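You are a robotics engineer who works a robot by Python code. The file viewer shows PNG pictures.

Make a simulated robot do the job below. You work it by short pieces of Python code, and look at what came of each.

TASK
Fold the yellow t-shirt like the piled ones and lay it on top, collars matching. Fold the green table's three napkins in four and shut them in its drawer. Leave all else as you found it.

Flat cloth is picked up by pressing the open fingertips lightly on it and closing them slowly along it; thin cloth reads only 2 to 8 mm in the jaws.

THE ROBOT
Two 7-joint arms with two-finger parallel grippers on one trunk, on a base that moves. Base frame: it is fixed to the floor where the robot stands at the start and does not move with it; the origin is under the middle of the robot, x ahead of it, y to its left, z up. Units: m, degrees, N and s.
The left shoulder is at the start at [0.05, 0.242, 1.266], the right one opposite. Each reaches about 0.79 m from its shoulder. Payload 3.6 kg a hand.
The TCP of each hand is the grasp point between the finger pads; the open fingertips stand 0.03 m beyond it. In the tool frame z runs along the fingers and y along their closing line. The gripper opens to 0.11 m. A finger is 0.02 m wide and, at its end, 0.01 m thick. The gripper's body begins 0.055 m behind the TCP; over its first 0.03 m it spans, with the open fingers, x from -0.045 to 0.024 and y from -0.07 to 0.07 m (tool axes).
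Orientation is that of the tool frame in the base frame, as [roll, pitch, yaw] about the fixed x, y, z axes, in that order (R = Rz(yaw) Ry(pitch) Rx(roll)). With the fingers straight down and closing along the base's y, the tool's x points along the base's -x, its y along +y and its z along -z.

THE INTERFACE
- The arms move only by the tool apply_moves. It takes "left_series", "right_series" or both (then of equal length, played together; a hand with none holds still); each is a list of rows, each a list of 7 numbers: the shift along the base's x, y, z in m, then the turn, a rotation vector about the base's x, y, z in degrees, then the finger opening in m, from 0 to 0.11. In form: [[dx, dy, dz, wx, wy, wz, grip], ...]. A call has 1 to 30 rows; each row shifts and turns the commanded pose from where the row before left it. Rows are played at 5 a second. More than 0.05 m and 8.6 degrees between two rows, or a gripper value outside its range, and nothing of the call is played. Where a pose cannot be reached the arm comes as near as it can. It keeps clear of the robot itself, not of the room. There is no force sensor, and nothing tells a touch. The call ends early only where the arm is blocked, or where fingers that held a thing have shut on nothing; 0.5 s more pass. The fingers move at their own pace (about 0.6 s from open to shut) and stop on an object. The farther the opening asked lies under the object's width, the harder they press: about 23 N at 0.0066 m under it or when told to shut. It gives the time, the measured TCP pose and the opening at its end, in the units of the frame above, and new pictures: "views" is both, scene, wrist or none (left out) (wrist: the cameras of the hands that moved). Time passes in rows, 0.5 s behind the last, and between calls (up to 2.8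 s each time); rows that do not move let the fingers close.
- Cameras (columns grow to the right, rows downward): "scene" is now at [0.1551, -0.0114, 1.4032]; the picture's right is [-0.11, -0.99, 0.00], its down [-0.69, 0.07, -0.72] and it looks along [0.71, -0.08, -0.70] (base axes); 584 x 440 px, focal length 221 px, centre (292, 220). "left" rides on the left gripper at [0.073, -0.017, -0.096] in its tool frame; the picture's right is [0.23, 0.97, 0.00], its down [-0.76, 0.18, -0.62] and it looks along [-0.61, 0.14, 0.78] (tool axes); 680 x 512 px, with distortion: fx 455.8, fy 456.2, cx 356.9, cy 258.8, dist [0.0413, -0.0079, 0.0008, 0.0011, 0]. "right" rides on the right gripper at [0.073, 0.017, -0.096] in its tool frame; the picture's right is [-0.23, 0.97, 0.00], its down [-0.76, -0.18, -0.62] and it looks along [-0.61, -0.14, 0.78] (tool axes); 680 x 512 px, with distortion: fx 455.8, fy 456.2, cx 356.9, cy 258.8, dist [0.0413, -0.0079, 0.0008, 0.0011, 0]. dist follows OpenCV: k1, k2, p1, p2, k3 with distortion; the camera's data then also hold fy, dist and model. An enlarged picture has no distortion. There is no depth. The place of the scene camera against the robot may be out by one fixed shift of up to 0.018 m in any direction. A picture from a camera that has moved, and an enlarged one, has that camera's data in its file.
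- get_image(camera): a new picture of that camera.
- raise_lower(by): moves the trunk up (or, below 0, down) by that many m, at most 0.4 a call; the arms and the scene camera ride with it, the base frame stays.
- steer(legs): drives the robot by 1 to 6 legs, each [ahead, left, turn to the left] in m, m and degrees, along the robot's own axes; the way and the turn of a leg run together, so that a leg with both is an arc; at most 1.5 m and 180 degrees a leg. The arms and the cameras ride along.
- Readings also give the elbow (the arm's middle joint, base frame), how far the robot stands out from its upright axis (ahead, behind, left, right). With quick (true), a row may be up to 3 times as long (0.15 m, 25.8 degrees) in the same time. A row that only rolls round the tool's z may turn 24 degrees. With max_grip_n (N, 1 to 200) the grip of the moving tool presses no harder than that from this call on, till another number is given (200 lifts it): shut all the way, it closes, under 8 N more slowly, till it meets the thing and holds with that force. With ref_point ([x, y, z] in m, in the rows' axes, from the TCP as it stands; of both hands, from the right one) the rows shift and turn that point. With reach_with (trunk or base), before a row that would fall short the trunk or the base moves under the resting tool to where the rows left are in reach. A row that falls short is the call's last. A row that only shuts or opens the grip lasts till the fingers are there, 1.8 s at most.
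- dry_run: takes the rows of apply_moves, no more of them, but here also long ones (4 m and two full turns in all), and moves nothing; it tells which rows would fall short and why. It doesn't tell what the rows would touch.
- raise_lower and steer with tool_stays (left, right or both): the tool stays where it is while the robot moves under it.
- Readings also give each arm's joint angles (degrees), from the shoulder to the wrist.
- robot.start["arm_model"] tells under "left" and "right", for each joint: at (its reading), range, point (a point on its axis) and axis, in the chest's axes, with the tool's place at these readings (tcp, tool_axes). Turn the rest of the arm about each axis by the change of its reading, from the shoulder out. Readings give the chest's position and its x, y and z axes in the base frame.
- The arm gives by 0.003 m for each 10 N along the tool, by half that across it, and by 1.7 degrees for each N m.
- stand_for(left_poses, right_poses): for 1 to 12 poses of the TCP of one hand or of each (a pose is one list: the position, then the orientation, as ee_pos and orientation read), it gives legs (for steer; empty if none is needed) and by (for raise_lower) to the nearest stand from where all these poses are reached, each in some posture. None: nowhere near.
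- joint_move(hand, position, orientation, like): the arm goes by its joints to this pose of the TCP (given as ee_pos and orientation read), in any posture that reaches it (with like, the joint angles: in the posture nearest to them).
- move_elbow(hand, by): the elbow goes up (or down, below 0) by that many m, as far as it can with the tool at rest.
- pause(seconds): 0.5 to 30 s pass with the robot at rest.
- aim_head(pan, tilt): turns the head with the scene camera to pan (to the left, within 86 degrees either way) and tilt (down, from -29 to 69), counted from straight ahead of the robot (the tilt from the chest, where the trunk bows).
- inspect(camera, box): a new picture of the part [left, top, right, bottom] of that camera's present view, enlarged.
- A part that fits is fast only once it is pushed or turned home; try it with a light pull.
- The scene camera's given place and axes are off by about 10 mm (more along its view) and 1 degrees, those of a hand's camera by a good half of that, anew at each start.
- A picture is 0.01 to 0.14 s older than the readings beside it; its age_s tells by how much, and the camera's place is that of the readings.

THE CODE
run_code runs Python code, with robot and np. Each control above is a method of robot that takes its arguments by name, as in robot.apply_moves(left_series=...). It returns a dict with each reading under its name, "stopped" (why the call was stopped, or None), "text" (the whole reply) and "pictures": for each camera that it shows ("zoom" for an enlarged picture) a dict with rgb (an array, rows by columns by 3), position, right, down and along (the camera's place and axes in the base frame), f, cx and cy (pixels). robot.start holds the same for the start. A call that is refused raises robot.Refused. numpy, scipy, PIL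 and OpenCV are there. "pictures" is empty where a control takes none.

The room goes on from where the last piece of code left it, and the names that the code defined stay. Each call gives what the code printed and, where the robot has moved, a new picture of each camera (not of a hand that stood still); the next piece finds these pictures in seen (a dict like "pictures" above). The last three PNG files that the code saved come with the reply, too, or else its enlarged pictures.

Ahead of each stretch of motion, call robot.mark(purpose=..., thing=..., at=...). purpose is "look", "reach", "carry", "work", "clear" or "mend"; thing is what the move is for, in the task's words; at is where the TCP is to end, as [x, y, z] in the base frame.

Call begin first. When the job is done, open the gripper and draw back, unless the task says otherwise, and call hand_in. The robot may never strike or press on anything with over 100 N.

Request:
begin()

```text
The code runs in /workdir/runs/start0.
t: 0.0
left_ee_pos: [0.4837, 0.0905, 0.8464]
left_orientation: [-179.7, -0.1, -179.9]
left_grip_width: 0.11
left_joint angles: [70.6, 18.6, -95.9, 74.7, 95.2, -84.5, 85.0]
left_elbow: [0.3271, 0.3141, 1.1379]
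right_ee_pos: [0.4719, -0.3041, 0.8168]
right_orientation: [179.9, -0.2, 179.5]
right_grip_width: 0.11
right_joint angles: [83.3, 40.8, -123.4, 79.6, -107.3, 56.6, -152.3]
right_elbow: [0.294, -0.427, 1.2]
trunk travel left (down, up): [-0.381, 0.382]
robot x, y, heading: [0.0004, 0.0024, -0.0]
stands out: [0.54, 0.27, 0.38, 0.5]
chest position: [0.0313, -0.0002, 1.2673]
chest axes: [[0.9964, 0.0, -0.0853], [0.0, 1.0, 0.0001], [0.0853, -0.0001, 0.9964]]
head pan, tilt: [-6.1, 44.3]
at 0 s; pictures: scene, right, left
```

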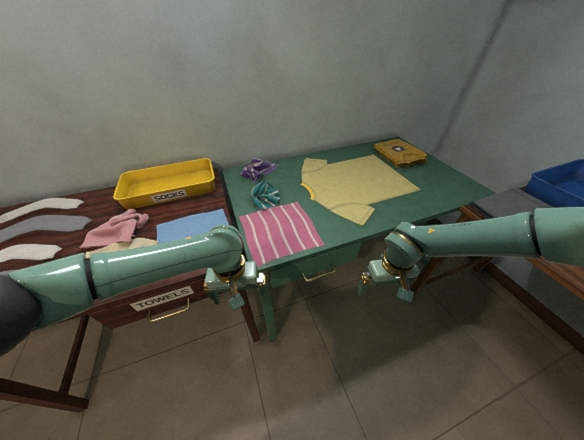

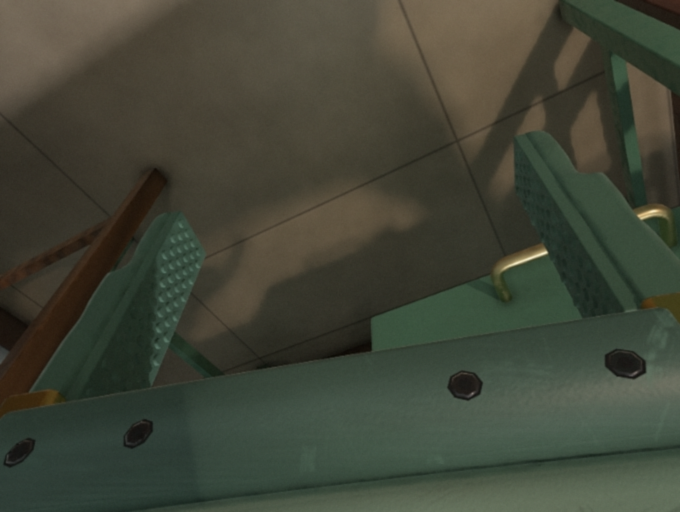

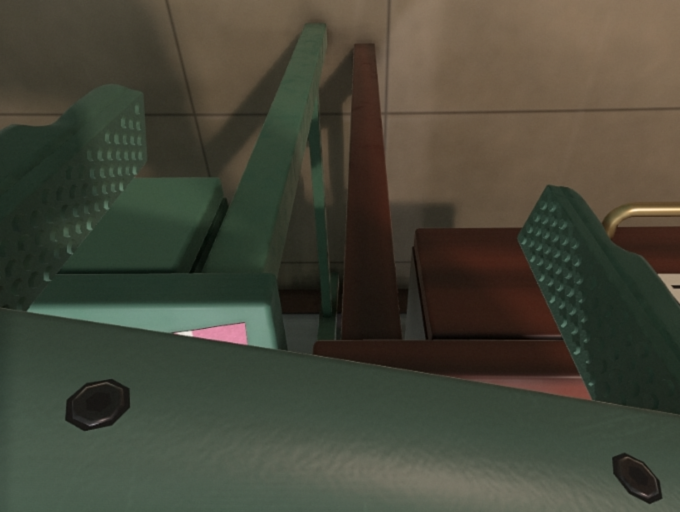

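```python
import json
from PIL import Image
print({k:(v if k not in('pictures',) else None) for k,v in robot.start.items() if k!='text'})
for k,p in robot.start['pictures'].items():
    print(k,{a:b for a,b in p.items() if a!='rgb'})
r=robot.inspect(camera='scene',box=[210,120,510,350]); Image.fromarray(r['pictures']['zoom']['rgb']).save('a.png')
print({a:b for a,b in r['pictures']['zoom'].items() if a!='rgb'}, r['pictures']['zoom']['rgb'].shape)
r=robot.inspect(camera='scene',box=[360,125,440,185]); Image.fromarray(r['pictures']['zoom']['rgb']).save('b.png')
r=robot.inspect(camera='scene',box=[220,145,350,275]); Image.fromarray(r['pictures']['zoom']['rgb']).save('c.png')
```

```text
{'stopped': None, 't': 0.0, 'left_ee_pos': [0.4837, 0.0905, 0.8464], 'left_orientation': [-179.7, -0.1, -179.9], 'left_grip_width': 0.11, 'left_joint angles': [70.6, 18.6, -95.9, 74.7, 95.2, -84.5, 85.0], 'left_elbow': [0.3271, 0.3141, 1.1379], 'right_ee_pos': [0.4719, -0.3041, 0.8168], 'right_orientation': [179.9, -0.2, 179.5], 'right_grip_width': 0.11, 'right_joint angles': [83.3, 40.8, -123.4, 79.6, -107.3, 56.6, -152.3], 'right_elbow': [0.294, -0.427, 1.2], 'trunk travel left (down, up)': [-0.381, 0.382], 'robot x, y, heading': [0.0004, 0.0024, -0.0], 'stands out': [0.54, 0.27, 0.38, 0.5], 'chest position': [0.0313, -0.0002, 1.2673], 'chest axes': [[0.9964, 0.0, -0.0853], [0.0, 1.0, 0.0001], [0.0853, -0.0001, 0.9964]], 'head pan, tilt': [-6.1, 44.3], 'pictures': None, 'arm_model': {'left': {'at': [70.61, 18.57, -95.87, 74.73, 95.18, -84.49, 84.97], 'range': [[-66.0, 170.0], [-23.0, 147.0], [-147.0, 147.0], [2.0, 144.0], [-164.0, 164.0], [-164.0, 164.0], [-172.0, 172.0]], 'point': [[0.0193, 0.1738, 0.0002], [0.0193, 0.2418, 0.0002], [0.103, 0.2716, -0.0292], [0.3061, 0.3137, -0.1037], [0.3744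, 0.2538, -0.1366], [0.4706, 0.0921, -0.1909], [0.4752, 0.0917, -0.2457]], 'axis': [[0.0, -1.0, 0.0001], [0.3316, 0.0001, 0.9434], [-0.8943, -0.3184, 0.3143], [-0.3606, 0.0969, -0.9277], [-0.4912, 0.8258, 0.2771], [-0.9013, -0.0737, 0.4269], [-0.0834, 0.006, 0.9965]], 'slides': [False, False, False, False, False, False, False], 'tcp': [0.4865, 0.0909, -0.3802], 'tool_axes': [[-0.9965, -0.001, -0.0834], [-0.0005, 1.0, -0.0061], [0.0834, -0.006, -0.9965]]}, 'right': {'at': [83.3, 40.79, -123.36, 79.57, -107.27, 56.58, -152.35], 'range': [[-66.0, 170.0], [-23.0, 147.0], [-147.0, 147.0], [2.0, 144.0], [-164.0, 164.0], [-164.0, 164.0], [-172.0, 172.0]], 'point': [[0.0193, -0.1736, 0.0002], [0.0193, -0.2416, 0.0002], [0.0897, -0.3027, -0.008], [0.2679, -0.427, -0.0449], [0.3428, -0.4027, -0.101], [0.4615, -0.304, -0.2215], [0.466, -0.304, -0.2763]], 'axis': [[0.0, -1.0, 0.0001], [-0.1161, -0.0001, -0.9932], [0.752, -0.6533, -0.0878], [0.4538, 0.4164, 0.7878], [0.6064, 0.5035, -0.6154], [-0.3533, 0.7708, -0.5301], [0.0815, 0.0008, -0.9967]], 'slides': [False, False, False, False, False, False, False], 'tcp': [0.477, -0.3039, -0.4109], 'tool_axes': [[-0.9966, 0.0085, -0.0815], [0.0084, 1.0, 0.0014], [0.0815, 0.0008, -0.9967]]}}}
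scene {'position': array([ 0.1551, -0.0114,  1.4032]), 'right': array([-0.106 , -0.9944,  0.    ]), 'down': array([-0.6944,  0.074 , -0.7158]), 'along': array([ 0.7118, -0.0759, -0.6983]), 'f': 221.4, 'cx': 292.0, 'cy': 220.0, 'age_s': 0.031}
right {'position': array([ 0.4009, -0.286 ,  0.9128]), 'right': array([ 0.2362,  0.9717, -0.002 ]), 'down': array([ 0.7627, -0.1841,  0.6199]), 'along': array([ 0.602 , -0.148 , -0.7847]), 'f': 455.8, 'cx': 356.9, 'cy': 258.8, 'fy': 456.2, 'dist': array([ 0.0413, -0.0079,  0.0008,  0.0011,  0.    ]), 'model': 'radial', 'age_s': 0.02}
left {'position': array([0.4122, 0.074 , 0.9429]), 'right': array([-0.2276,  0.9737, -0.0068]), 'down': array([0.7631, 0.1827, 0.6199]), 'along': array([ 0.6048,  0.1359, -0.7847]), 'f': 455.8, 'cx': 356.9, 'cy': 258.8, 'fy': 456.2, 'dist': array([ 0.0413, -0.0079,  0.0008,  0.0011,  0.    ]), 'model': 'radial', 'age_s': 0.037}
{'position': array([ 0.1551, -0.0114,  1.4032]), 'right': array([-0.106 , -0.9944,  0.    ]), 'down': array([-0.6944,  0.074 , -0.7158]), 'along': array([ 0.7118, -0.0759, -0.6983]), 'f': 423.5, 'cx': 161.9, 'cy': 191.3, 'age_s': 0.031} (440, 584, 3)
at 0 s; pictures: a.png, b.png, c.png
```

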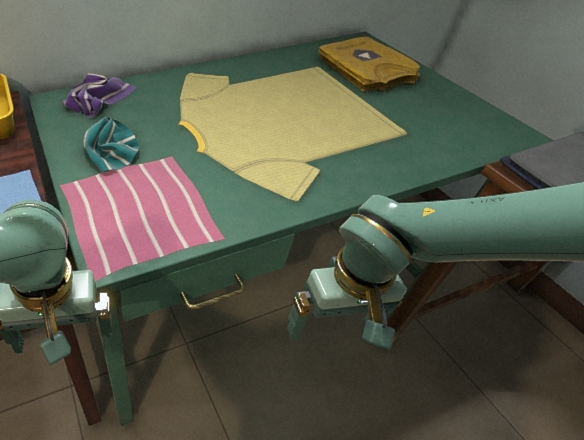

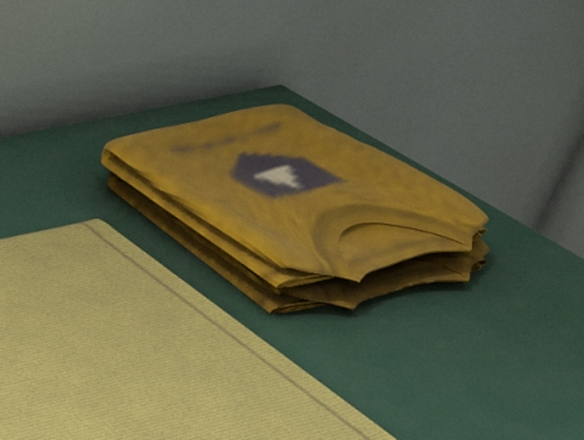

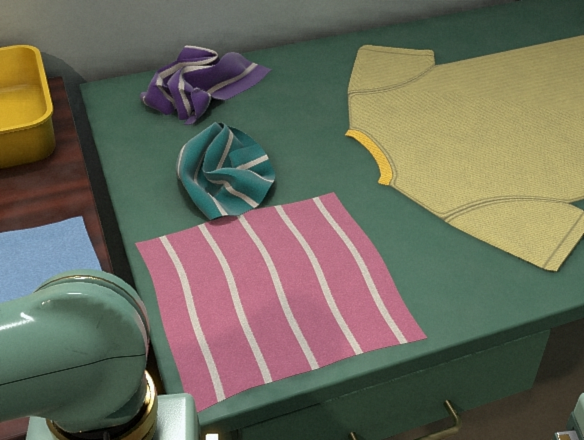

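```python
import cv2
def ray(p,u,v):
    if 'dist' in p and p.get('dist') is not None:
        K=np.array([[p['f'],0,p['cx']],[0,p.get('fy',p['f']),p['cy']],[0,0,1]])
        x,y=cv2.undistortPoints(np.array([[[u,v]]],float),K,np.array(p['dist'],float))[0,0]
    else:
        x=(u-p['cx'])/p['f'];y=(v-p['cy'])/p['f']
    d=np.array(p['along'])+x*np.array(p['right'])+y*np.array(p['down'])
    return np.array(p['position'],float),d/np.linalg.norm(d)
def onz(p,u,v,z):
    o,d=ray(p,u,v); return o+d*(z-o[2])/d[2]
def proj(p,P):
    P=np.atleast_2d(np.array(P,float))-np.array(p['position'])
    c=np.stack([P@p['right'],P@p['down'],P@p['along']],1)
    x=c[:,0]/c[:,2];y=c[:,1]/c[:,2]
    if p.get('dist') is not None:
        k1,k2,p1,p2,k3=p['dist'];r2=x*x+y*y;g=1+k1*r2+k2*r2*r2
        x,y=x*g+2*p1*x*y+p2*(r2+2*x*x),y*g+p1*(r2+2*y*y)+2*p2*x*y
    return np.stack([p['cx']+p['f']*x,p['cy']+p.get('fy',p['f'])*y],1)
def tri(*obs):
    A=np.zeros((3,3));b=np.zeros(3);L=[]
    for p,u,v in obs:
        o,d=ray(p,u,v);M=np.eye(3)-np.outer(d,d);A+=M;b+=M@o;L.append((o,M))
    X=np.linalg.solve(A,b);return X,[round(float(np.linalg.norm(M@(X-o))),4) for o,M in L]
def zoom(box,name,cam='scene'):
    p=robot.inspect(camera=cam,box=[int(round(b)) for b in box])['pictures']['zoom'];Image.fromarray(p['rgb']).save(name);return p
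np.set_printoptions(precision=4,suppress=True)
z1=zoom([235,235,375,355],'a.png')
z2=zoom([290,145,430,235],'b.png')
z3=zoom([420,150,584,330],'c.png')
S0=robot.start['pictures']['scene'];L0=robot.start['pictures']['left'];R0=robot.start['pictures']['right']
print(onz(S0,273,341,0),onz(L0,314,24,0))
```

```text
[0.5948 0.0528 0.    ] [0.6152 0.0326 0.    ]
at 0 s; pictures: a.png, b.png, c.png
```

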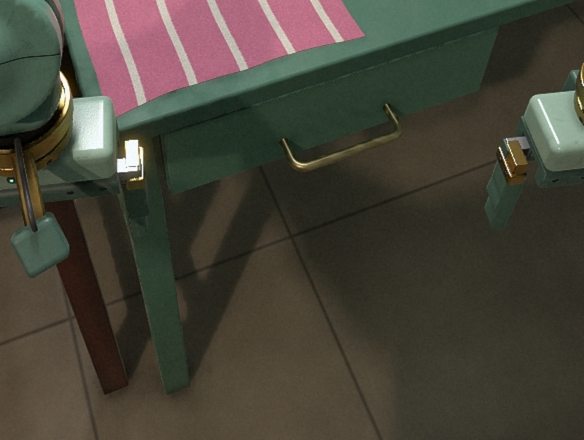

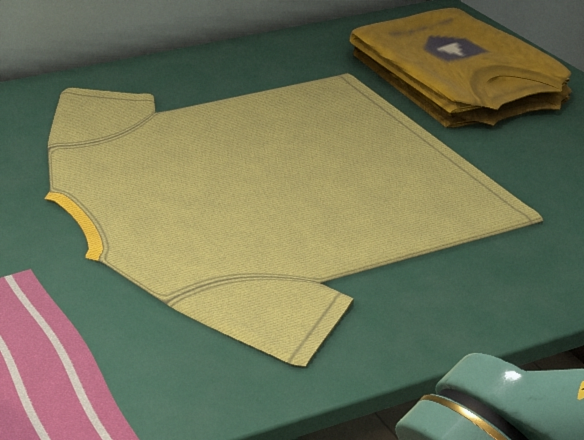

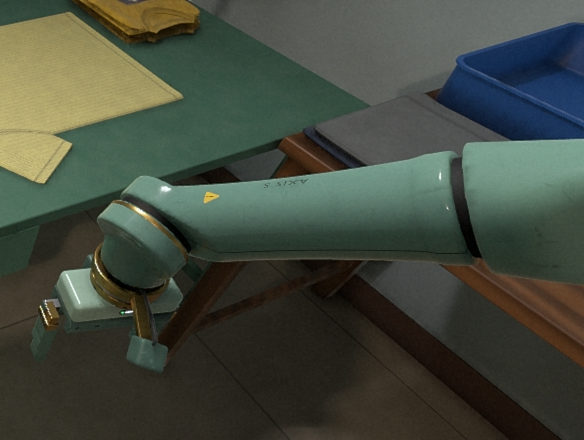

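```python
l1=zoom([150,240,330,375],'a.png','left')
r1=zoom([470,180,680,337],'b.png','right')
print(tri((z1,117,117),(L0,246,323)))
```

```text
(array([0.5684, 0.0577, 0.8001]), [0.0013, 0.0013])
at 0 s; pictures: a.png, b.png
```

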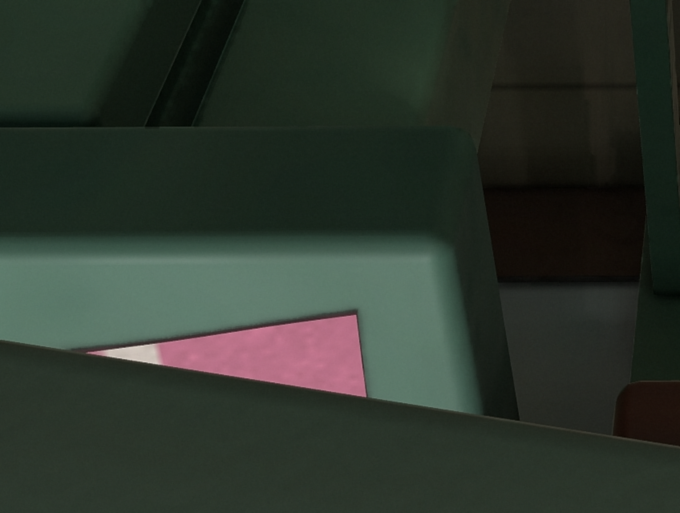

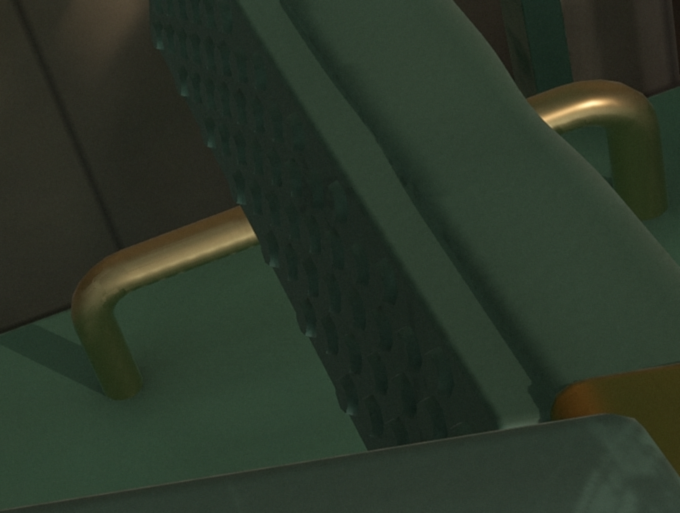

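```python
print('handle R foot',tri((z1,387,106),(r1,120,388)))
print('handle L foot',tri((z1,283,140),(r1,638,208)))
print('handle R corner',tri((z1,400,130),(r1,92,288)))
print('handle L corner',tri((z1,299,167),(r1,628,100)))
print('drawer front lower R',tri((z1,479,91),(R0,371,317)))
print('drawer front lower L',tri((z1,171,192),(L0,220,178)))
for z in (0.76,0.8):
  print(z)
  for n,(u,v) in dict(tFL=(257,266),tBL=(223,168),tBR=(398,137),tFR=(496,193)).items(): print(n,onz(S0,u,v,z))
  for n,(u,v) in dict(hemF=(543,221),hemB=(347,74),slF1=(305,366),slF2=(353,297),pitF=(323,282),shF=(166,302),colF=(87,259),colB=(45,198),shB=(49,149),slB1=(63,89),slB2=(153,94),pitB=(156,113)).items(): print(n,onz(z2,u,v,z))
```

```text
handle R foot (array([ 0.6625, -0.2285,  0.6471]), [0.0073, 0.0073])
handle L foot (array([ 0.6449, -0.1086,  0.6314]), [0.0098, 0.0098])
handle R corner (array([ 0.6298, -0.2343,  0.6475]), [0.0065, 0.0065])
handle L corner (array([ 0.6076, -0.1198,  0.6374]), [0.0104, 0.0104])
drawer front lower R (array([ 0.6727, -0.3385,  0.6378]), [0.0033, 0.0033])
drawer front lower L (array([0.5641, 0.0184, 0.6802]), [0.0057, 0.0057])
0.76
tFL [0.5988 0.062  0.76  ]
tBL [1.2566 0.2514 0.76  ]
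tBR [ 1.5334 -0.8787  0.76  ]
tFR [ 0.8907 -1.0653  0.76  ]
hemF [ 0.9496 -0.7182  0.76  ]
hemB [ 1.3104 -0.6206  0.76  ]
slF1 [ 0.7511 -0.3658  0.76  ]
slF2 [ 0.8444 -0.4502  0.76  ]
pitF [ 0.8713 -0.4273  0.76  ]
shF [ 0.8575 -0.2525  0.76  ]
colF [ 0.9368 -0.182   0.76  ]
colB [ 1.0558 -0.1514  0.76  ]
shB [ 1.1613 -0.1709  0.76  ]
slB1 [ 1.3109 -0.2113  0.76  ]
slB2 [ 1.2841 -0.333   0.76  ]
pitB [ 1.2338 -0.326   0.76  ]
0.8
tFL [0.5712 0.0574 0.8   ]
tBL [1.1881 0.2351 0.8   ]
tBR [ 1.4477 -0.8247  0.8   ]
tFR [ 0.845  -0.9998  0.8   ]
hemF [ 0.9002 -0.6743  0.8   ]
hemB [ 1.2385 -0.5827  0.8   ]
slF1 [ 0.714  -0.3438  0.8   ]
slF2 [ 0.8015 -0.4229  0.8   ]
pitF [ 0.8268 -0.4014  0.8   ]
shF [ 0.8138 -0.2375  0.8   ]
colF [ 0.8882 -0.1714  0.8   ]
colB [ 0.9998 -0.1427  0.8   ]
shB [ 1.0987 -0.161   0.8   ]
slB1 [ 1.2391 -0.1989  0.8   ]
slB2 [ 1.2138 -0.313   0.8   ]
pitB [ 1.1667 -0.3064  0.8   ]
at 0 s; pictures: none, as the robot has not moved
```

```python
for n,(u,v) in dict(benchC=(280,141),benchE=(584,362),legfoot=(160,371)).items(): print(n,[onz(z3,u,v,z) for z in (0,0.7,0.75,0.8)])
for n,(u,v) in dict(a=(238,216),b=(298,202),c=(325,245),d=(257,265)).items(): print(n,onz(S0,u,v,0.78))
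for P in ([0.7,0,0.81],[0.9,0,0.81],[1.0,0,0.81],[1.25,-0.2,0.81]):
    r=robot.stand_for(right_poses=[P+[180,0,180]])
    print(P,r['text'])
for d in (0.1,0.2,0.3,0.4,0.5):
    print(robot.dry_run(right_series=[[d,0,0,0,0,0,0.11]])['text'])
print([m for m in dir(robot) if not m.startswith('_')])
```

```text
benchC [array([ 1.5832, -1.7868,  0.    ]), array([ 0.8708, -0.9011,  0.7   ]), array([ 0.8199, -0.8378,  0.75  ]), array([ 0.769 , -0.7746,  0.8   ])]
benchE [array([ 0.6376, -2.0207,  0.    ]), array([ 0.3969, -1.0184,  0.7   ]), array([ 0.3797, -0.9468,  0.75  ]), array([ 0.3625, -0.8752,  0.8   ])]
legfoot [array([ 0.7359, -0.8584,  0.    ]), array([ 0.4462, -0.4359,  0.7   ]), array([ 0.4255, -0.4057,  0.75  ]), array([ 0.4048, -0.3755,  0.8   ])]
a [0.8373 0.1389 0.78  ]
b [ 0.9003 -0.1174  0.78  ]
c [ 0.6491 -0.184   0.78  ]
d [0.589  0.0598 0.78  ]
[0.7, 0, 0.81] legs: [[0.15, 0.075, 0.0]]
by: -0.2
[0.9, 0, 0.81] legs: [[0.3, 0.075, 0.0]]
by: -0.3
[1.0, 0, 0.81] legs: [[0.3, 0.15, 0.0], [0.0, 0.0, 15.0]]
by: -0.3
[1.25, -0.2, 0.81] legs: [[0.525, -0.3, 0.0], [0.0, 0.0, 60.0]]
by: -0.2
right hand would fall short: row 1 (row 1: joint 7 at its end (1 is at the shoulder); short by 0.025 m and 0.0 degrees; another posture of the arm reaches the last pose; with reach_with the robot looks for a place from which the rows are in reach)
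right hand would fall short: row 1 (row 1: joint 7 at its end (1 is at the shoulder); short by 0.125 m and 0.0 degrees; the last pose is in reach with the trunk moved by -0.25 m; with reach_with the robot looks for a place from which the rows are in reach)
right hand would fall short: row 1 (row 1: joint 7 at its end (1 is at the shoulder); short by 0.225 m and 0.0 degrees; the last pose is in reach with the trunk moved by -0.35 m; with reach_with the robot looks for a place from which the rows are in reach)
right hand would fall short: row 1 (row 1: joint 7 at its end (1 is at the shoulder); short by 0.325 m and 0.0 degrees; no clear posture reaches the last pose from here; it does with the base 0.2 m ahead and 0.0 to the left and the trunk moved by -0.3; with reach_with the robot looks for a place from which the rows are in reach)
right hand would fall short: row 1 (row 1: joint 7 at its end (1 is at the shoulder); short by 0.425 m and 0.0 degrees; no clear posture reaches the last pose from here; it does with the base 0.3 m ahead and 0.0 to the left and the trunk moved by -0.3; with reach_with the robot looks for a place from which the rows are in reach)
['Refused', 'start']
at 0 s; pictures: scene
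```

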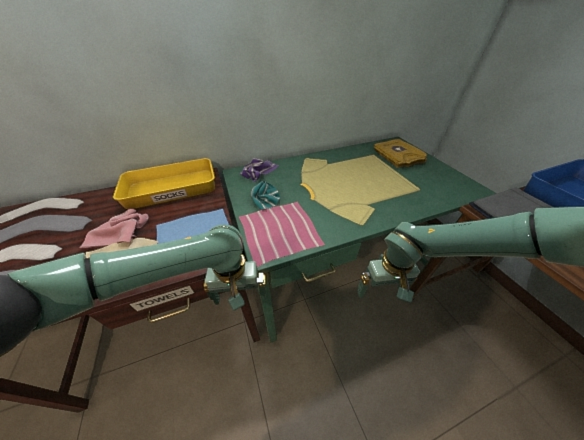

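```python
robot.mark(purpose='look',thing='floor in front of the green table',at=[0.472,-0.304,0.817])
r=robot.aim_head(pan=-35,tilt=66);S1=r['pictures']['scene'];print(r['text'])
print({a:b for a,b in S1.items() if a!='rgb'})
```

```text
t: 1.3
left_ee_pos: [0.4837, 0.0905, 0.8464]
left_orientation: [-179.7, -0.1, -179.9]
left_grip_width: 0.11
left_joint angles: [70.6, 18.6, -95.9, 74.7, 95.2, -84.5, 85.0]
left_elbow: [0.3271, 0.3141, 1.1379]
right_ee_pos: [0.4719, -0.3041, 0.8168]
right_orientation: [179.9, -0.2, 179.5]
right_grip_width: 0.11
right_joint angles: [83.3, 40.8, -123.4, 79.6, -107.3, 56.6, -152.3]
right_elbow: [0.294, -0.427, 1.2]
trunk travel left (down, up): [-0.381, 0.382]
robot x, y, heading: [0.0004, 0.0024, -0.0]
stands out: [0.54, 0.27, 0.38, 0.5]
chest position: [0.0313, -0.0002, 1.2673]
chest axes: [[0.9964, 0.0, -0.0853], [0.0, 1.0, 0.0001], [0.0853, -0.0001, 0.9964]]
head pan, tilt: [-34.9, 66.0]
{'position': array([ 0.1099, -0.0419,  1.369 ]), 'right': array([-0.5722, -0.8201,  0.0002]), 'down': array([-0.7492,  0.5226, -0.4069]), 'along': array([ 0.3336, -0.233 , -0.9135]), 'f': 221.4, 'cx': 292.0, 'cy': 220.0, 'age_s': 0.043}
at 1 s; pictures: scene
```

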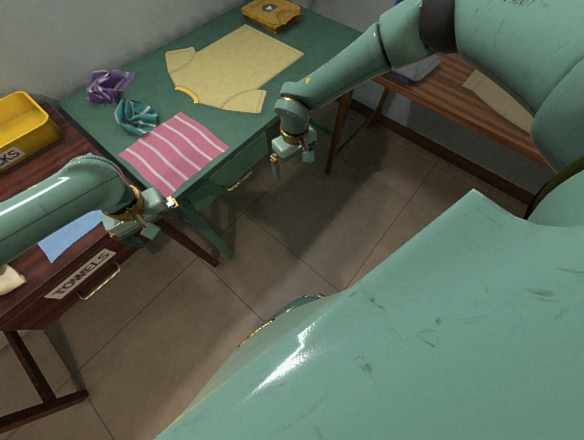

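```python
za=zoom([300,40,480,190],'a.png')
zb=zoom([200,260,360,380],'b.png')
print('bench leg',onz(S1,327,173,0),'table leg',onz(S1,228,259,0))
for z in (0.7,0.75): print([onz(S1,u,v,z) for u,v in ((400,100),(548,170))])
for z in (0.1,0.25,0.4): print('base',[onz(S1,u,v,z) for u,v in ((240,345),(280,311),(322,295))])
for z in (0.76,0.8): print([onz(S1,u,v,z) for u,v in ((58,103),(174,197),(120,153),(180,112),(229,150))])
```

```text
bench leg [ 0.7756 -0.8258  0.    ] table leg [0.6199 0.0917 0.    ]
[array([ 0.5546, -0.9266,  0.7   ]), array([-0.0195, -1.1002,  0.7   ])]
[array([ 0.5214, -0.8605,  0.75  ]), array([-0.0098, -1.0211,  0.75  ])]
base [array([0.1599, 0.2408, 0.1   ]), array([ 0.1764, -0.0111,  0.1   ]), array([ 0.1126, -0.2436,  0.1   ])]
base [array([0.1539, 0.2074, 0.25  ]), array([ 0.1686, -0.0147,  0.25  ]), array([ 0.1123, -0.2198,  0.25  ])]
base [array([0.148 , 0.1739, 0.4   ]), array([ 0.1607, -0.0184,  0.4   ]), array([ 0.112 , -0.1959,  0.4   ])]
[array([1.2729, 0.2698, 0.76  ]), array([0.6106, 0.0628, 0.76  ]), array([0.884 , 0.1476, 0.76  ]), array([ 0.9517, -0.1041,  0.76  ]), array([ 0.6789, -0.1698,  0.76  ])]
[array([1.1965, 0.2493, 0.8   ]), array([0.5777, 0.0559, 0.8   ]), array([0.8332, 0.1351, 0.8   ]), array([ 0.8964, -0.1   ,  0.8   ]), array([ 0.6415, -0.1614,  0.8   ])]
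at 1 s; pictures: a.png, b.png
```

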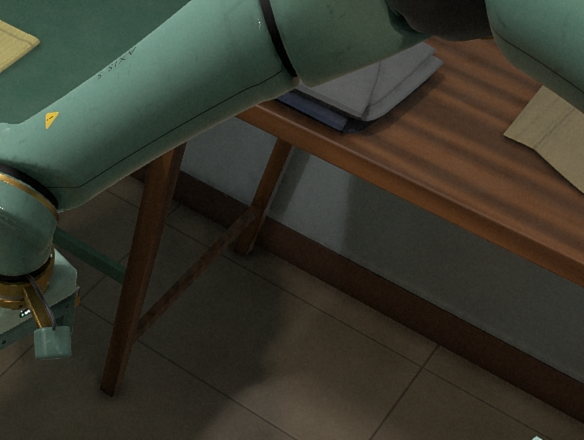

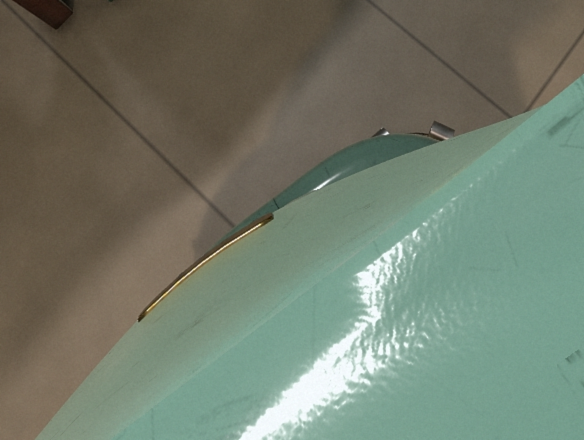

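```python
from scipy.spatial.transform import Rotation as Rot
from scipy.optimize import least_squares
AM=robot.start['arm_model']
def fk(h,q,full=False):
    m=AM[h];R=np.eye(3);t=np.zeros(3);pts=[]
    for i in range(7):
        a=np.array(m['axis'][i]);a=a/np.linalg.norm(a);p=np.array(m['point'][i])
        pts.append(R@p+t)
        Ri=Rot.from_rotvec(a*np.radians(q[i]-m['at'][i])).as_matrix()
        t=R@(p-Ri@p)+t;R=R@Ri
    T=np.array(m['tool_axes']).T
    u,_,vt=np.linalg.svd(T);T=u@vt
    if full: return R@np.array(m['tcp'])+t,R@T,np.array(pts)
    return R@np.array(m['tcp'])+t,R@T
for h in('left','right'):
    p,R,pts=fk(h,[0,0,0,0,0,0,0],True);print(h,p,'\n',R,'\n',pts)
    q=np.array(AM[h]['at'],float)
    for i in (6,):
        q2=q.copy();q2[i]+=10
        print('j7+10',Rot.from_matrix(fk(h,q2)[1]@fk(h,q)[1].T).as_rotvec(degrees=True))
def ang(a,b): d=b-a;return np.degrees(np.arctan2(d[1],d[0]))
print(ang(onz(L0,40,274,.75),onz(L0,270,274,.75)),ang(onz(S0,496,193,.78),onz(S0,262,264,.78)),ang(onz(S0,223,168,.78),onz(S0,398,137,.78)))
print(ang(onz(L0,390,112,0),onz(L0,670,109,0)),ang(onz(R0,208,257,0),onz(R0,600,74,0)))
```

```text
left [ 0.0197  0.2417 -0.7898] 
 [[-1.     -0.      0.0003]
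 [-0.      1.     -0.0001]
 [-0.0003 -0.0001 -1.    ]] 
 [[ 0.0193  0.1738  0.0002]
 [ 0.0193  0.2418  0.0002]
 [ 0.0194  0.2418 -0.0934]
 [ 0.0486  0.2418 -0.3118]
 [ 0.0195  0.2417 -0.404 ]
 [ 0.0196  0.2417 -0.5998]
 [ 0.0197  0.2417 -0.6548]]
j7+10 [-0.834  0.06   9.965]
right [ 0.0196 -0.2416 -0.7899] 
 [[-1.      0.0001  0.0005]
 [ 0.0001  1.     -0.0002]
 [-0.0005 -0.0002 -1.    ]] 
 [[ 0.0193 -0.1736  0.0002]
 [ 0.0193 -0.2416  0.0002]
 [ 0.0194 -0.2416 -0.0934]
 [ 0.0486 -0.2416 -0.3118]
 [ 0.0195 -0.2415 -0.404 ]
 [ 0.0195 -0.2416 -0.5998]
 [ 0.0196 -0.2416 -0.6548]]
j7+10 [ 0.815   0.008  -9.9667]
103.35976831286139 104.42490125319082 -76.23352155462206
103.43022771692205 104.18924783300727
at 1 s; pictures: none, as the robot has not moved
```

```python
def Rtool(yaw,tilt=0,tdir=None):
    # fingers down, tool x (camera side) toward heading yaw; fingers then lean by tilt toward heading tdir
    R=Rot.from_euler('xyz',[180,0,yaw],degrees=True)
    if tilt:
        td=np.radians(yaw if tdir is None else tdir)
        R=Rot.from_rotvec(np.radians(tilt)*np.array([np.sin(td),-np.cos(td),0]))*R
    return R.as_matrix()
def ik(h,p,R,q0,w=0.002):
    rg=np.array(AM[h]['range'],float);q0=np.clip(np.array(q0,float),rg[:,0]+.01,rg[:,1]-.01)
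    def f(q):
        P,Q=fk(h,q)
        return np.r_[(P-p)*10,Rot.from_matrix(Q@R.T).as_rotvec(),w*np.radians(q-q0)]
    s=least_squares(f,q0,bounds=(rg[:,0],rg[:,1]),x_scale=50)
    return s.x,np.linalg.norm(s.fun[:3])/10,np.degrees(np.linalg.norm(s.fun[3:6]))
for h,sg in(('left',1),('right',-1)):
    q=np.array(AM[h]['at'],float);q[6]+=-180*sg
    for (x,z,t) in [(0.45,-0.3,0),(0.4,-0.2,0),(0.5,-0.15,10),(0.6,-0.1,20),(0.68,-0.05,45)]:
        q,e,a=ik(h,np.array([x,0.2*sg,z]),Rtool(0,t),q);print(h,x,z,t,q.round(0),round(e,4),round(a,1),fk(h,q,True)[2][3])
```

```text
left 0.45 -0.3 0 [ 80.  40. -96.  96. 109. -94. -95.] 0.0 0.0 [ 0.2724  0.4201 -0.0485]
left 0.4 -0.2 0 [  94.   47.  -97.  112.  123. -103.  -82.] 0.0 0.0 [0.2541 0.4489 0.0133]
left 0.5 -0.15 10 [  96.   40.  -92.   94.  119. -103.  -93.] 0.0 0.0 [0.2769 0.4181 0.028 ]
left 0.6 -0.1 20 [  98.   29.  -88.   71.  112.  -99. -108.] 0.0 0.0 [0.3031 0.3688 0.0395]
left 0.68 -0.05 45 [  98.   27.  -87.   66.   85.  -76. -115.] 0.0 0.0 [0.3074 0.3584 0.0402]
right 0.45 -0.3 0 [  98.   35. -122.   96. -106.   73.   37.] 0.0 0.0 [ 0.2886 -0.4003  0.0228]
right 0.4 -0.2 0 [ 112.   42. -120.  112. -104.   83.   40.] 0.0 0.0 [ 0.254  -0.4326  0.0817]
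right 0.5 -0.15 10 [ 114.   36. -118.   94. -103.   83.   30.] 0.0 0.0 [ 0.2696 -0.4029  0.0978]
right 0.6 -0.1 20 [ 113.   26. -116.   71. -102.   80.   19.] 0.0 0.0 [ 0.2928 -0.3571  0.1004]
right 0.68 -0.05 45 [ 111.   25. -112.   66. -116.   61.   33.] 0.0 0.0 [ 0.2981 -0.3499  0.0936]
at 1 s; pictures: none, as the robot has not moved
```

```python
TH=13.8;T0=np.array([0.59,0.06,0]);RT=Rot.from_euler('z',TH,degrees=True).as_matrix()
def B(p): return RT@np.array(p,float)+T0      # table -> base
def T(p): return RT.T@(np.array(p,float)-T0)
st=dict(robot.start);st.update({k:v for k,v in r.items() if k!='pictures'})
def upd(r):
    for k,v in r.items():
        if k not in('pictures',): st[k]=v
    return r
def pose(h):  # table frame
    return T(st[h+'_ee_pos']),RT.T@Rot.from_euler('xyz',st[h+'_orientation'],degrees=True).as_matrix()
def ytilt(R):
    z=R[:,2];return np.degrees(np.arctan2(R[1,0],R[0,0])).round(1),np.degrees(np.arccos(-z[2])).round(1),np.degrees(np.arctan2(z[1],z[0])).round(0)
def show():
    x,y,hd=st['robot x, y, heading'];print('t',st['t'],'stopped',st.get('stopped'),'| robot T',T([x,y,0])[:2],round(hd-TH,1),'chest T',T(st['chest position']),'bow',round(np.degrees(np.arcsin(-st['chest axes'][0][2])),1),'trunk',st['trunk travel left (down, up)'],st['stands out'])
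    for h in('left','right'):
        p,R=pose(h);print(h,'tcp',p,'tip',p+0.03*R[:,2],ytilt(R),'grip',st[h+'_grip_width'],'q',st[h+'_joint angles'],'elbow',T(st[h+'_elbow']))
def rows_from(p0,R0,seq):
    out=[]
    for p,R,g in seq:
        out.append([*(RT@(p-p0)),*(RT@Rot.from_matrix(R@R0.T).as_rotvec(degrees=True)),float(g)]);p0,R0=p,R
    return [[float(x) for x in o] for o in out]
def play(left=None,right=None,dry=False,views='none',start=None,**kw):
    a={}
    for h,s in(('left',left),('right',right)):
        if s is not None: a[h+'_series']=rows_from(*((start or {}).get(h) or pose(h)),s)
    n=len(next(iter(a.values())))
    if dry:
        if n>30:
            k=int(np.ceil(n/30))
            for h,s in(('left',left),('right',right)):
                if s is not None: a[h+'_series']=rows_from(*pose(h),s[::-1][::k][::-1])
        print(robot.dry_run(**a)['text']);return
    for i in range(0,n,30):
        r=upd(robot.apply_moves(**{k:v[i:i+30] for k,v in a.items()},views=views if i+30>=n else 'none',**kw))
        if r['stopped']: print('STOPPED',r['stopped']);break
    return r
def lerpR(R0,R1,s): return Rot.from_rotvec(s*Rot.from_matrix(R1@R0.T).as_rotvec()).as_matrix()@R0
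def line(a,b,n,ease=False):
    out=[]
    for i in range(1,n+1):
        s=i/n
        if ease: s=0.5*s+0.5*(3*s*s-2*s**3)
        out.append((np.array(a[0])*(1-s)+np.array(b[0])*s,lerpR(a[1],b[1],s),a[2]*(1-s)+b[2]*s))
    return out
seqs={}
for h,y in(('left',0.27),('right',-0.27)):
    p0,R0=pose(h);p1=T([0.42,y,1.02]);y0=ytilt(R0)[0]%360
    seqs[h]=[(p0+(p1-p0)*np.array([s,s,1-(1-s)**2]),Rtool(y0+(-TH-y0)*s),0.11-0.04*s) for s in np.arange(1,23)/22]
play(**seqs,dry=True)
robot.mark(purpose='reach',thing='yellow t-shirt',at=[0.42,0.27,1.02])
play(**seqs);show()
print(B([-0.42,-0.53,0]))
```

```text
every row is in reach
t 6.5 stopped None | robot T [-0.5863  0.0847] -13.8 chest T [-0.557   0.0749  1.2668] bow 4.9 trunk [-0.381, 0.382] [0.52, 0.27, 0.56, 0.56]
left tcp [-0.1147  0.2458  1.021 ] tip [-0.1147  0.2458  0.991 ] (np.float64(-14.2), np.float64(0.1), np.float64(-104.0)) grip 0.0689 q [74.6, 58.0, -75.3, 114.5, 116.0, -112.2, -88.8] elbow [-0.2459  0.5042  1.2069]
right tcp [-0.2439 -0.2788  1.0198] tip [-0.2439 -0.2788  0.9898] (np.float64(-14.1), np.float64(0.1), np.float64(-59.0)) grip 0.0691 q [96.9, 57.7, -102.9, 114.7, -122.6, 95.1, 28.9] elbow [-0.47   -0.4508  1.266 ]
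[ 0.3085 -0.5549  0.    ]
at 7 s; pictures: scene, right, left
```

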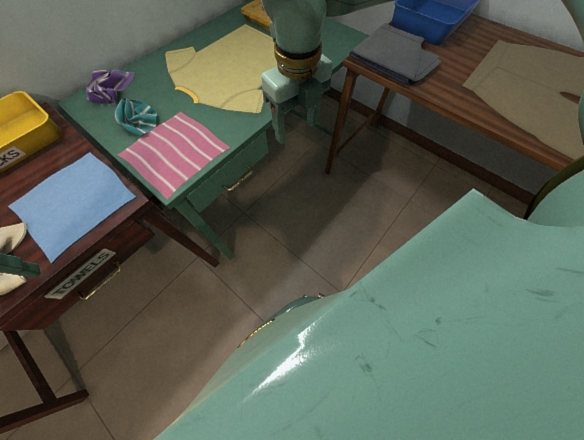

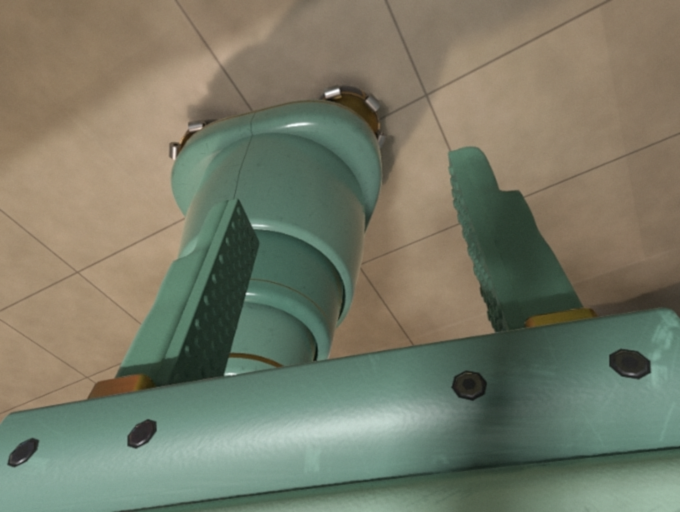

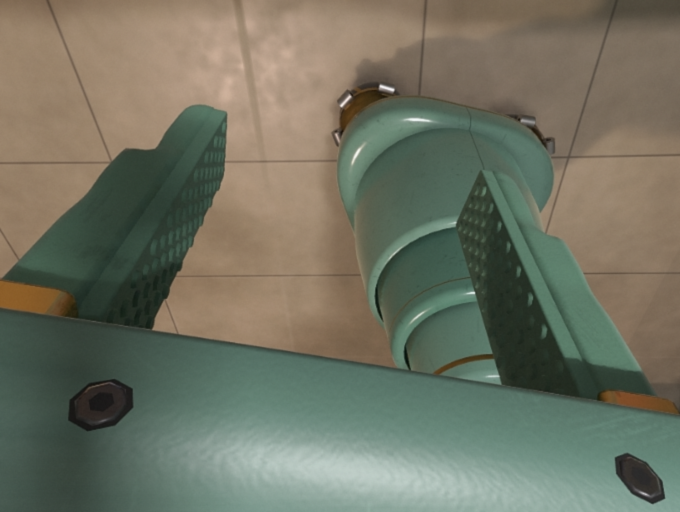

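```python
L1,R1,S2=seen['left'],seen['right'],seen['scene']
def ony(p,u,v,y=0.0024):
    o,d=ray(p,u,v);return o+d*(y-o[1])/d[1]
for uv in ((468,107),(470,130),(484,172)): print(ony(L1,*uv))
for uv in ((253,112),(250,135),(237,195)): print(ony(R1,*uv))
print('wheels',onz(L1,366,88,0.03),onz(L1,540,130,0.03),onz(R1,360,92,0.03),onz(R1,185,135,0.03))
# project column circles for candidate radii
def draw(p,polys,name,scale=1):
    im=np.ascontiguousarray(p['rgb']).copy()
    if scale!=1: im=cv2.resize(im,None,fx=scale,fy=scale,interpolation=cv2.INTER_CUBIC)
    cols=[(255,0,0),(0,255,255),(255,0,255),(0,0,255),(255,255,255),(0,255,0)]
    for i,P in enumerate(polys):
        uv=(proj(p,P)+0.5)*scale-0.5
        if len(uv)==1: cv2.circle(im,tuple(int(round(x)) for x in uv[0]),3,cols[i%6],1)
        else: cv2.polylines(im,[np.round(uv*8).astype(np.int32)],False,cols[i%6],1,cv2.LINE_AA,3)
    Image.fromarray(im).save(name)
ys=[np.array([[x,0.0024,z] for z in np.linspace(0.1,1.0,10)]) for x in (0.1,0.15,0.2)]
zs=[np.array([[x,0.0024,z] for x in (0.1,0.2)]) for z in np.linspace(0.1,1.0,10)]
draw(L1,ys+zs,'a.png');draw(R1,ys+zs,'b.png')
for z in (0.7,0.75): print('bench',[T(onz(S2,u,v,z)) for u,v in ((343,62),(400,91),(584,180))])
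print('bench leg',T(onz(S2,327,173,0)),T(onz(S2,349,70,0.7)))
```

```text
[0.2237 0.0024 0.2375]
[0.2025 0.0024 0.2984]
[0.1902 0.0024 0.4399]
[0.2    0.0024 0.1817]
[0.1816 0.0024 0.2559]
[0.1533 0.0024 0.4397]
wheels [0.1507 0.1845 0.03  ] [ 0.1435 -0.2596  0.03  ] [ 0.1386 -0.2125  0.03  ] [0.1366 0.2345 0.03  ]
bench [array([ 0.0732, -1.001 ,  0.7   ]), array([-0.2404, -1.    ,  0.7   ]), array([-0.979 , -1.0193,  0.7   ])]
bench [array([ 0.031, -0.925,  0.75 ]), array([-0.2591, -0.9241,  0.75  ]), array([-0.9425, -0.9419,  0.75  ])]
bench leg [-0.0313 -0.9042  0.    ] [ 0.016  -0.9703  0.7   ]
at 7 s; pictures: a.png, b.png
```

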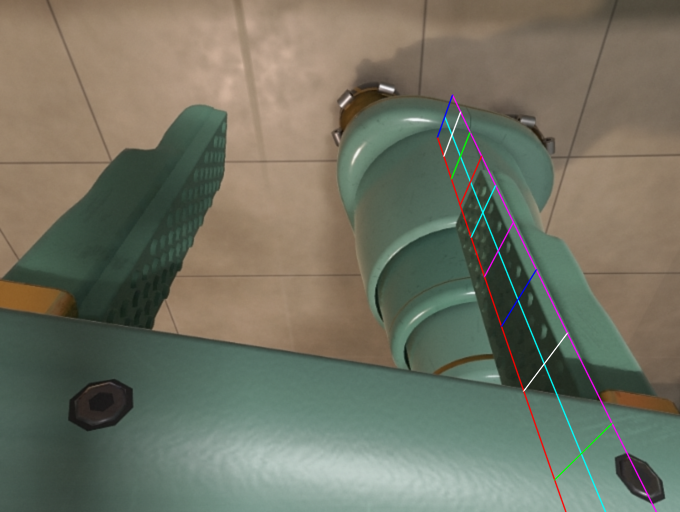

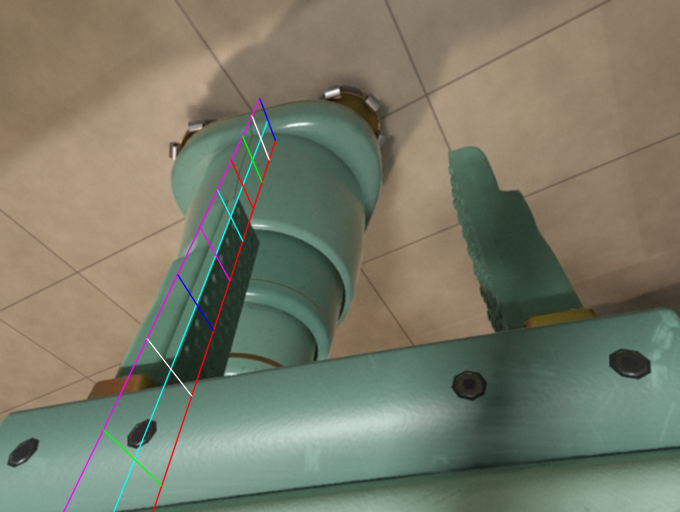

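```python
def drive(X,Y,hd=0,**kw):
    x,y,h=st['robot x, y, heading'];tg=B([X,Y,0])[:2];th=np.radians(hd+TH-h)
    a=-(np.radians(h)+th/2);d=tg-np.array([x,y])
    d=np.array([[np.cos(a),-np.sin(a)],[np.sin(a),np.cos(a)]])@d/np.sinc(th/2/np.pi)
    return upd(robot.steer(legs=[[float(d[0]),float(d[1]),float(np.degrees(th))]],**kw))
robot.mark(purpose='reach',thing='yellow t-shirt',at=B([0.02,-0.27,1.02]).tolist())
drive(-0.38,-0.54,0)
r=upd(robot.aim_head(pan=-5,tilt=42));show()
```

```text
t 11.6 stopped None | robot T [-0.3821 -0.5414] 0.0 chest T [-0.3483 -0.5405  1.267 ] bow 4.9 trunk [-0.38, 0.383] [0.52, 0.32, 0.56, 0.56]
left tcp [ 0.0393 -0.2677  1.0204] tip [ 0.0393 -0.2677  0.9904] (np.float64(-0.1), np.float64(0.1), np.float64(-90.0)) grip 0.0689 q [74.6, 58.0, -75.3, 114.5, 115.9, -112.1, -88.7] elbow [-0.1509 -0.0485  1.207 ]
right tcp [ 0.0409 -0.8079  1.02  ] tip [ 0.0409 -0.8079  0.99  ] (np.float64(-0.0), np.float64(0.1), np.float64(-45.0)) grip 0.0691 q [96.9, 57.8, -103.0, 114.8, -122.6, 95.1, 28.8] elbow [-0.1368 -1.0302  1.2661]
at 12 s; pictures: scene, right, left
```

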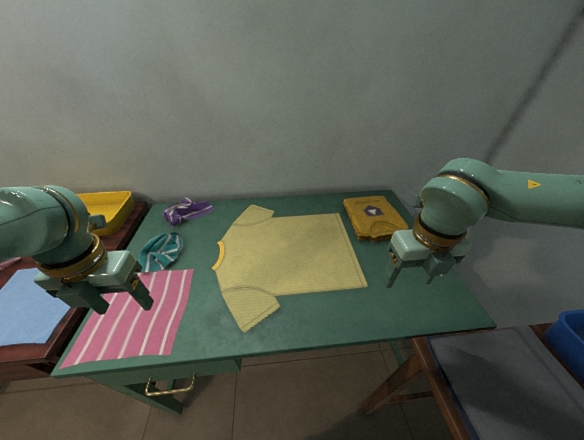

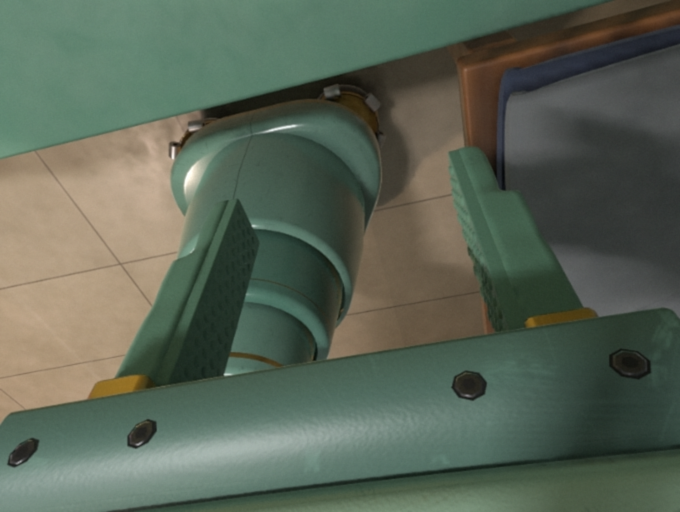

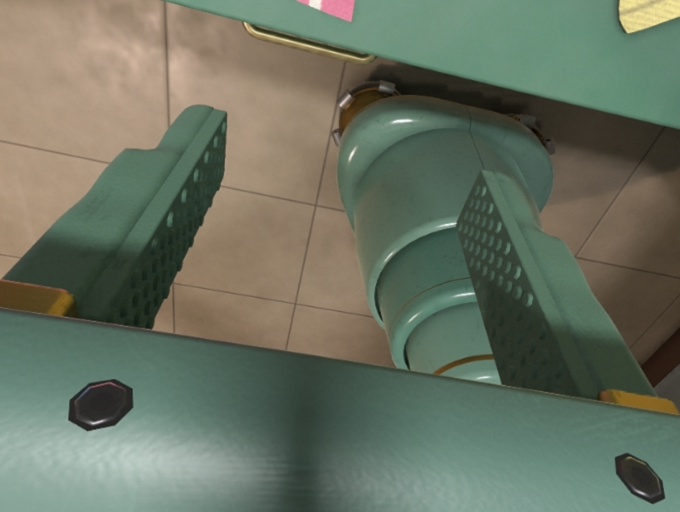

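```python
L2,R2,S3=seen['left'],seen['right'],seen['scene']
z4=zoom([200,195,380,340],'a.png')
z5=zoom([335,185,420,249],'b.png')
z6=zoom([45,190,245,400],'c.png')
print(z4['rgb'].shape,z6['rgb'].shape)
```

```text
(440, 584, 3) (440, 584, 3)
at 12 s; pictures: a.png, b.png, c.png
```

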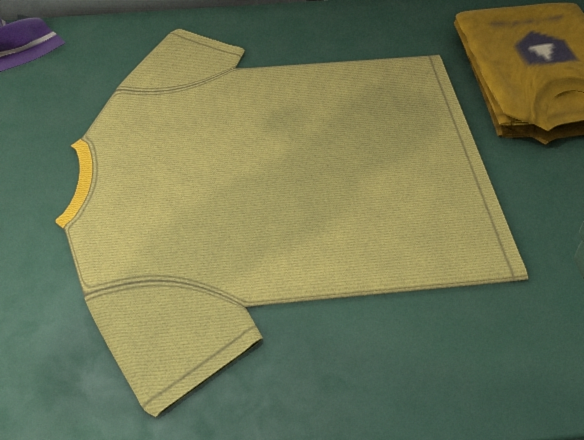

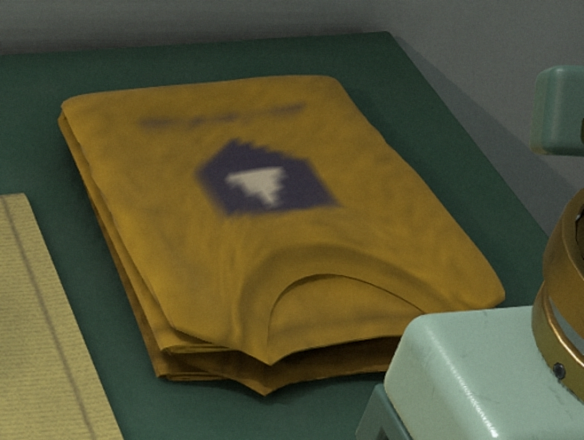

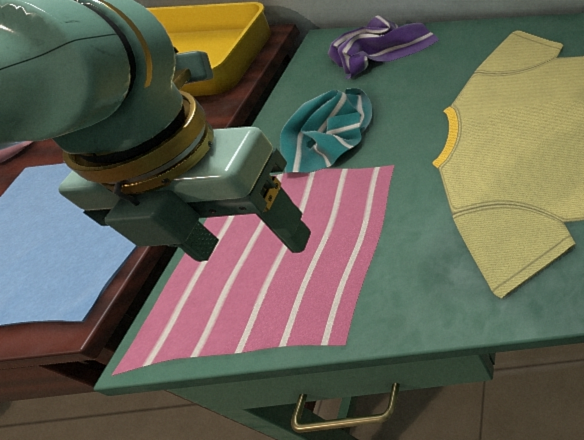

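```python
def corr(p,e):
    # e: rot(3, deg) and shift(3) in the camera's own axes
    M=np.stack([p['right'],p['down'],p['along']],1);M2=M@Rot.from_rotvec(np.radians(e[:3])).as_matrix()
    q=dict(p);q['right'],q['down'],q['along']=M2.T;q['position']=np.array(p['position'])+M@e[3:6];return q
OBS=[]
a=dict(hemF=(543,221),hemB=(347,74),slF1=(305,366),slF2=(353,297),pitF=(323,282),shF=(166,302),colF=(87,259),colB=(45,198),shB=(49,149),slB1=(63,89),slB2=(153,94),pitB=(156,113))
b=dict(hemF=(528,279),hemB=(440,55),slF1=(155,416),slF2=(263,338),pitF=(247,306),shF=(85,298),colF=(56,220),colB=(71,145),shB=(117,90),slB1=(178,29),slB2=(244,50),pitB=(235,69))
for k in a: OBS+=[(k,'scene',z2,a[k]),(k,'scene',z4,b[k])]
OBS+=[('slF1','left',L2,(627,33)),('pFR','left',L2,(351,22)),('pFR','scene',z6,(346,345)),('pFR','scene',z1,(364,37)),('pFL','scene',z6,(113,374)),('pFL','scene',z1,(117,117)),('pFL','left',l1,(357,315)),
 ('pFR','scene',S2,(229,150)),('pFL','scene',S2,(167,196)),('hemF','scene',S1,(304,54)),('hemB','scene',S1,(246,25)),('slF1','scene',S1,(261,112))]
KNOWN=[]
for h,uvs in(('left',((103,312),(150,307))),('right',((390,285),(428,283)))):
    p,R=pose(h);w=st[h+'_grip_width']/2+0.004
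    c=[B(p+0.029*R[:,2]+s*w*R[:,1]) for s in(-1,1)]
    print(h,proj(S3,c))
    KNOWN+=[('scene',S3,c[0],uvs[0]),('scene',S3,c[1],uvs[1])]
def bundle(OBS,KNOWN,zfix=None):
    names=sorted({o[0] for o in OBS});x0=np.zeros(19+2*len(names));x0[18]=0.77
    for i,n in enumerate(names):
        o=[o for o in OBS if o[0]==n][0];x0[19+2*i:21+2*i]=onz(o[2],*o[3],0.77)[:2]
    ci=dict(scene=0,left=6,right=12)
    def f(x):
        r=[]
        for n,c,p,uv in OBS:
            i=names.index(n);sig=max(1.5,p['f']*0.003/np.linalg.norm(np.r_[x[19+2*i:21+2*i],x[18]]-p['position']))
            r+=list((proj(corr(p,x[ci[c]:ci[c]+6]),[*x[19+2*i:21+2*i],x[18]])[0]-uv)/sig)
        for c,p,P,uv in KNOWN: r+=list((proj(corr(p,x[ci[c]:ci[c]+6]),P)[0]-uv)/(p['f']*0.005/np.linalg.norm(P-p['position'])))
        r+=list(x[:3]/0.8)+list(x[3:6]/0.01)
        for k in(6,12): r+=list(x[k:k+3]/0.4)+list(x[k+3:k+6]/0.004)
        if zfix: r.append((x[18]-zfix)/0.001)
        return np.array(r)
    s=least_squares(f,x0,x_scale='jac');C=np.linalg.inv(s.jac.T@s.jac)
    print('z',s.x[18],'+-',np.sqrt(C[18,18]),'rms',np.sqrt(np.mean(s.fun**2)),'max',np.abs(s.fun).max(),np.abs(s.fun).argmax())
    E={c:s.x[k:k+6] for c,k in ci.items()};print(E)
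    return E,s.x[18],{n:T([*s.x[19+2*i:21+2*i],s.x[18]]) for i,n in enumerate(names)}
E,ZT,PT=bundle(OBS,KNOWN)
for k,v in PT.items(): print(k,v)
```

```text
left [[124.79   294.9491]
 [163.6796 292.116 ]]
right [[381.7597 275.5531]
 [415.5526 273.0443]]
z 0.7678961697449349 +- 0.002994661171594466 rms 0.7475043648214669 max 4.034407788622798 85
{'scene': array([ 0.54  ,  0.0703,  0.391 ,  0.0019, -0.0074,  0.0403]), 'left': array([-0.3724, -0.1594, -0.158 , -0.0019,  0.0051,  0.0039]), 'right': array([-0.,  0., -0.,  0., -0., -0.])}
colB [ 0.407  -0.3208  0.7679]
colF [ 0.2909 -0.3226  0.7679]
hemB [ 0.5352 -0.8212  0.7679]
hemF [ 0.1719 -0.8226  0.7679]
pFL [ 0.0238 -0.0119  0.7679]
pFR [ 0.0321 -0.264   0.7679]
pitB [ 0.5337 -0.527   0.7679]
pitF [ 0.1678 -0.5328  0.7679]
shB [ 0.504  -0.3659  0.7679]
shF [ 0.1938 -0.368   0.7679]
slB1 [ 0.6357 -0.441   0.7679]
slB2 [ 0.5761 -0.5425  0.7679]
slF1 [ 0.0689 -0.449   0.7679]
slF2 [ 0.1345 -0.5468  0.7679]
at 12 s; pictures: none, as the robot has not moved
```

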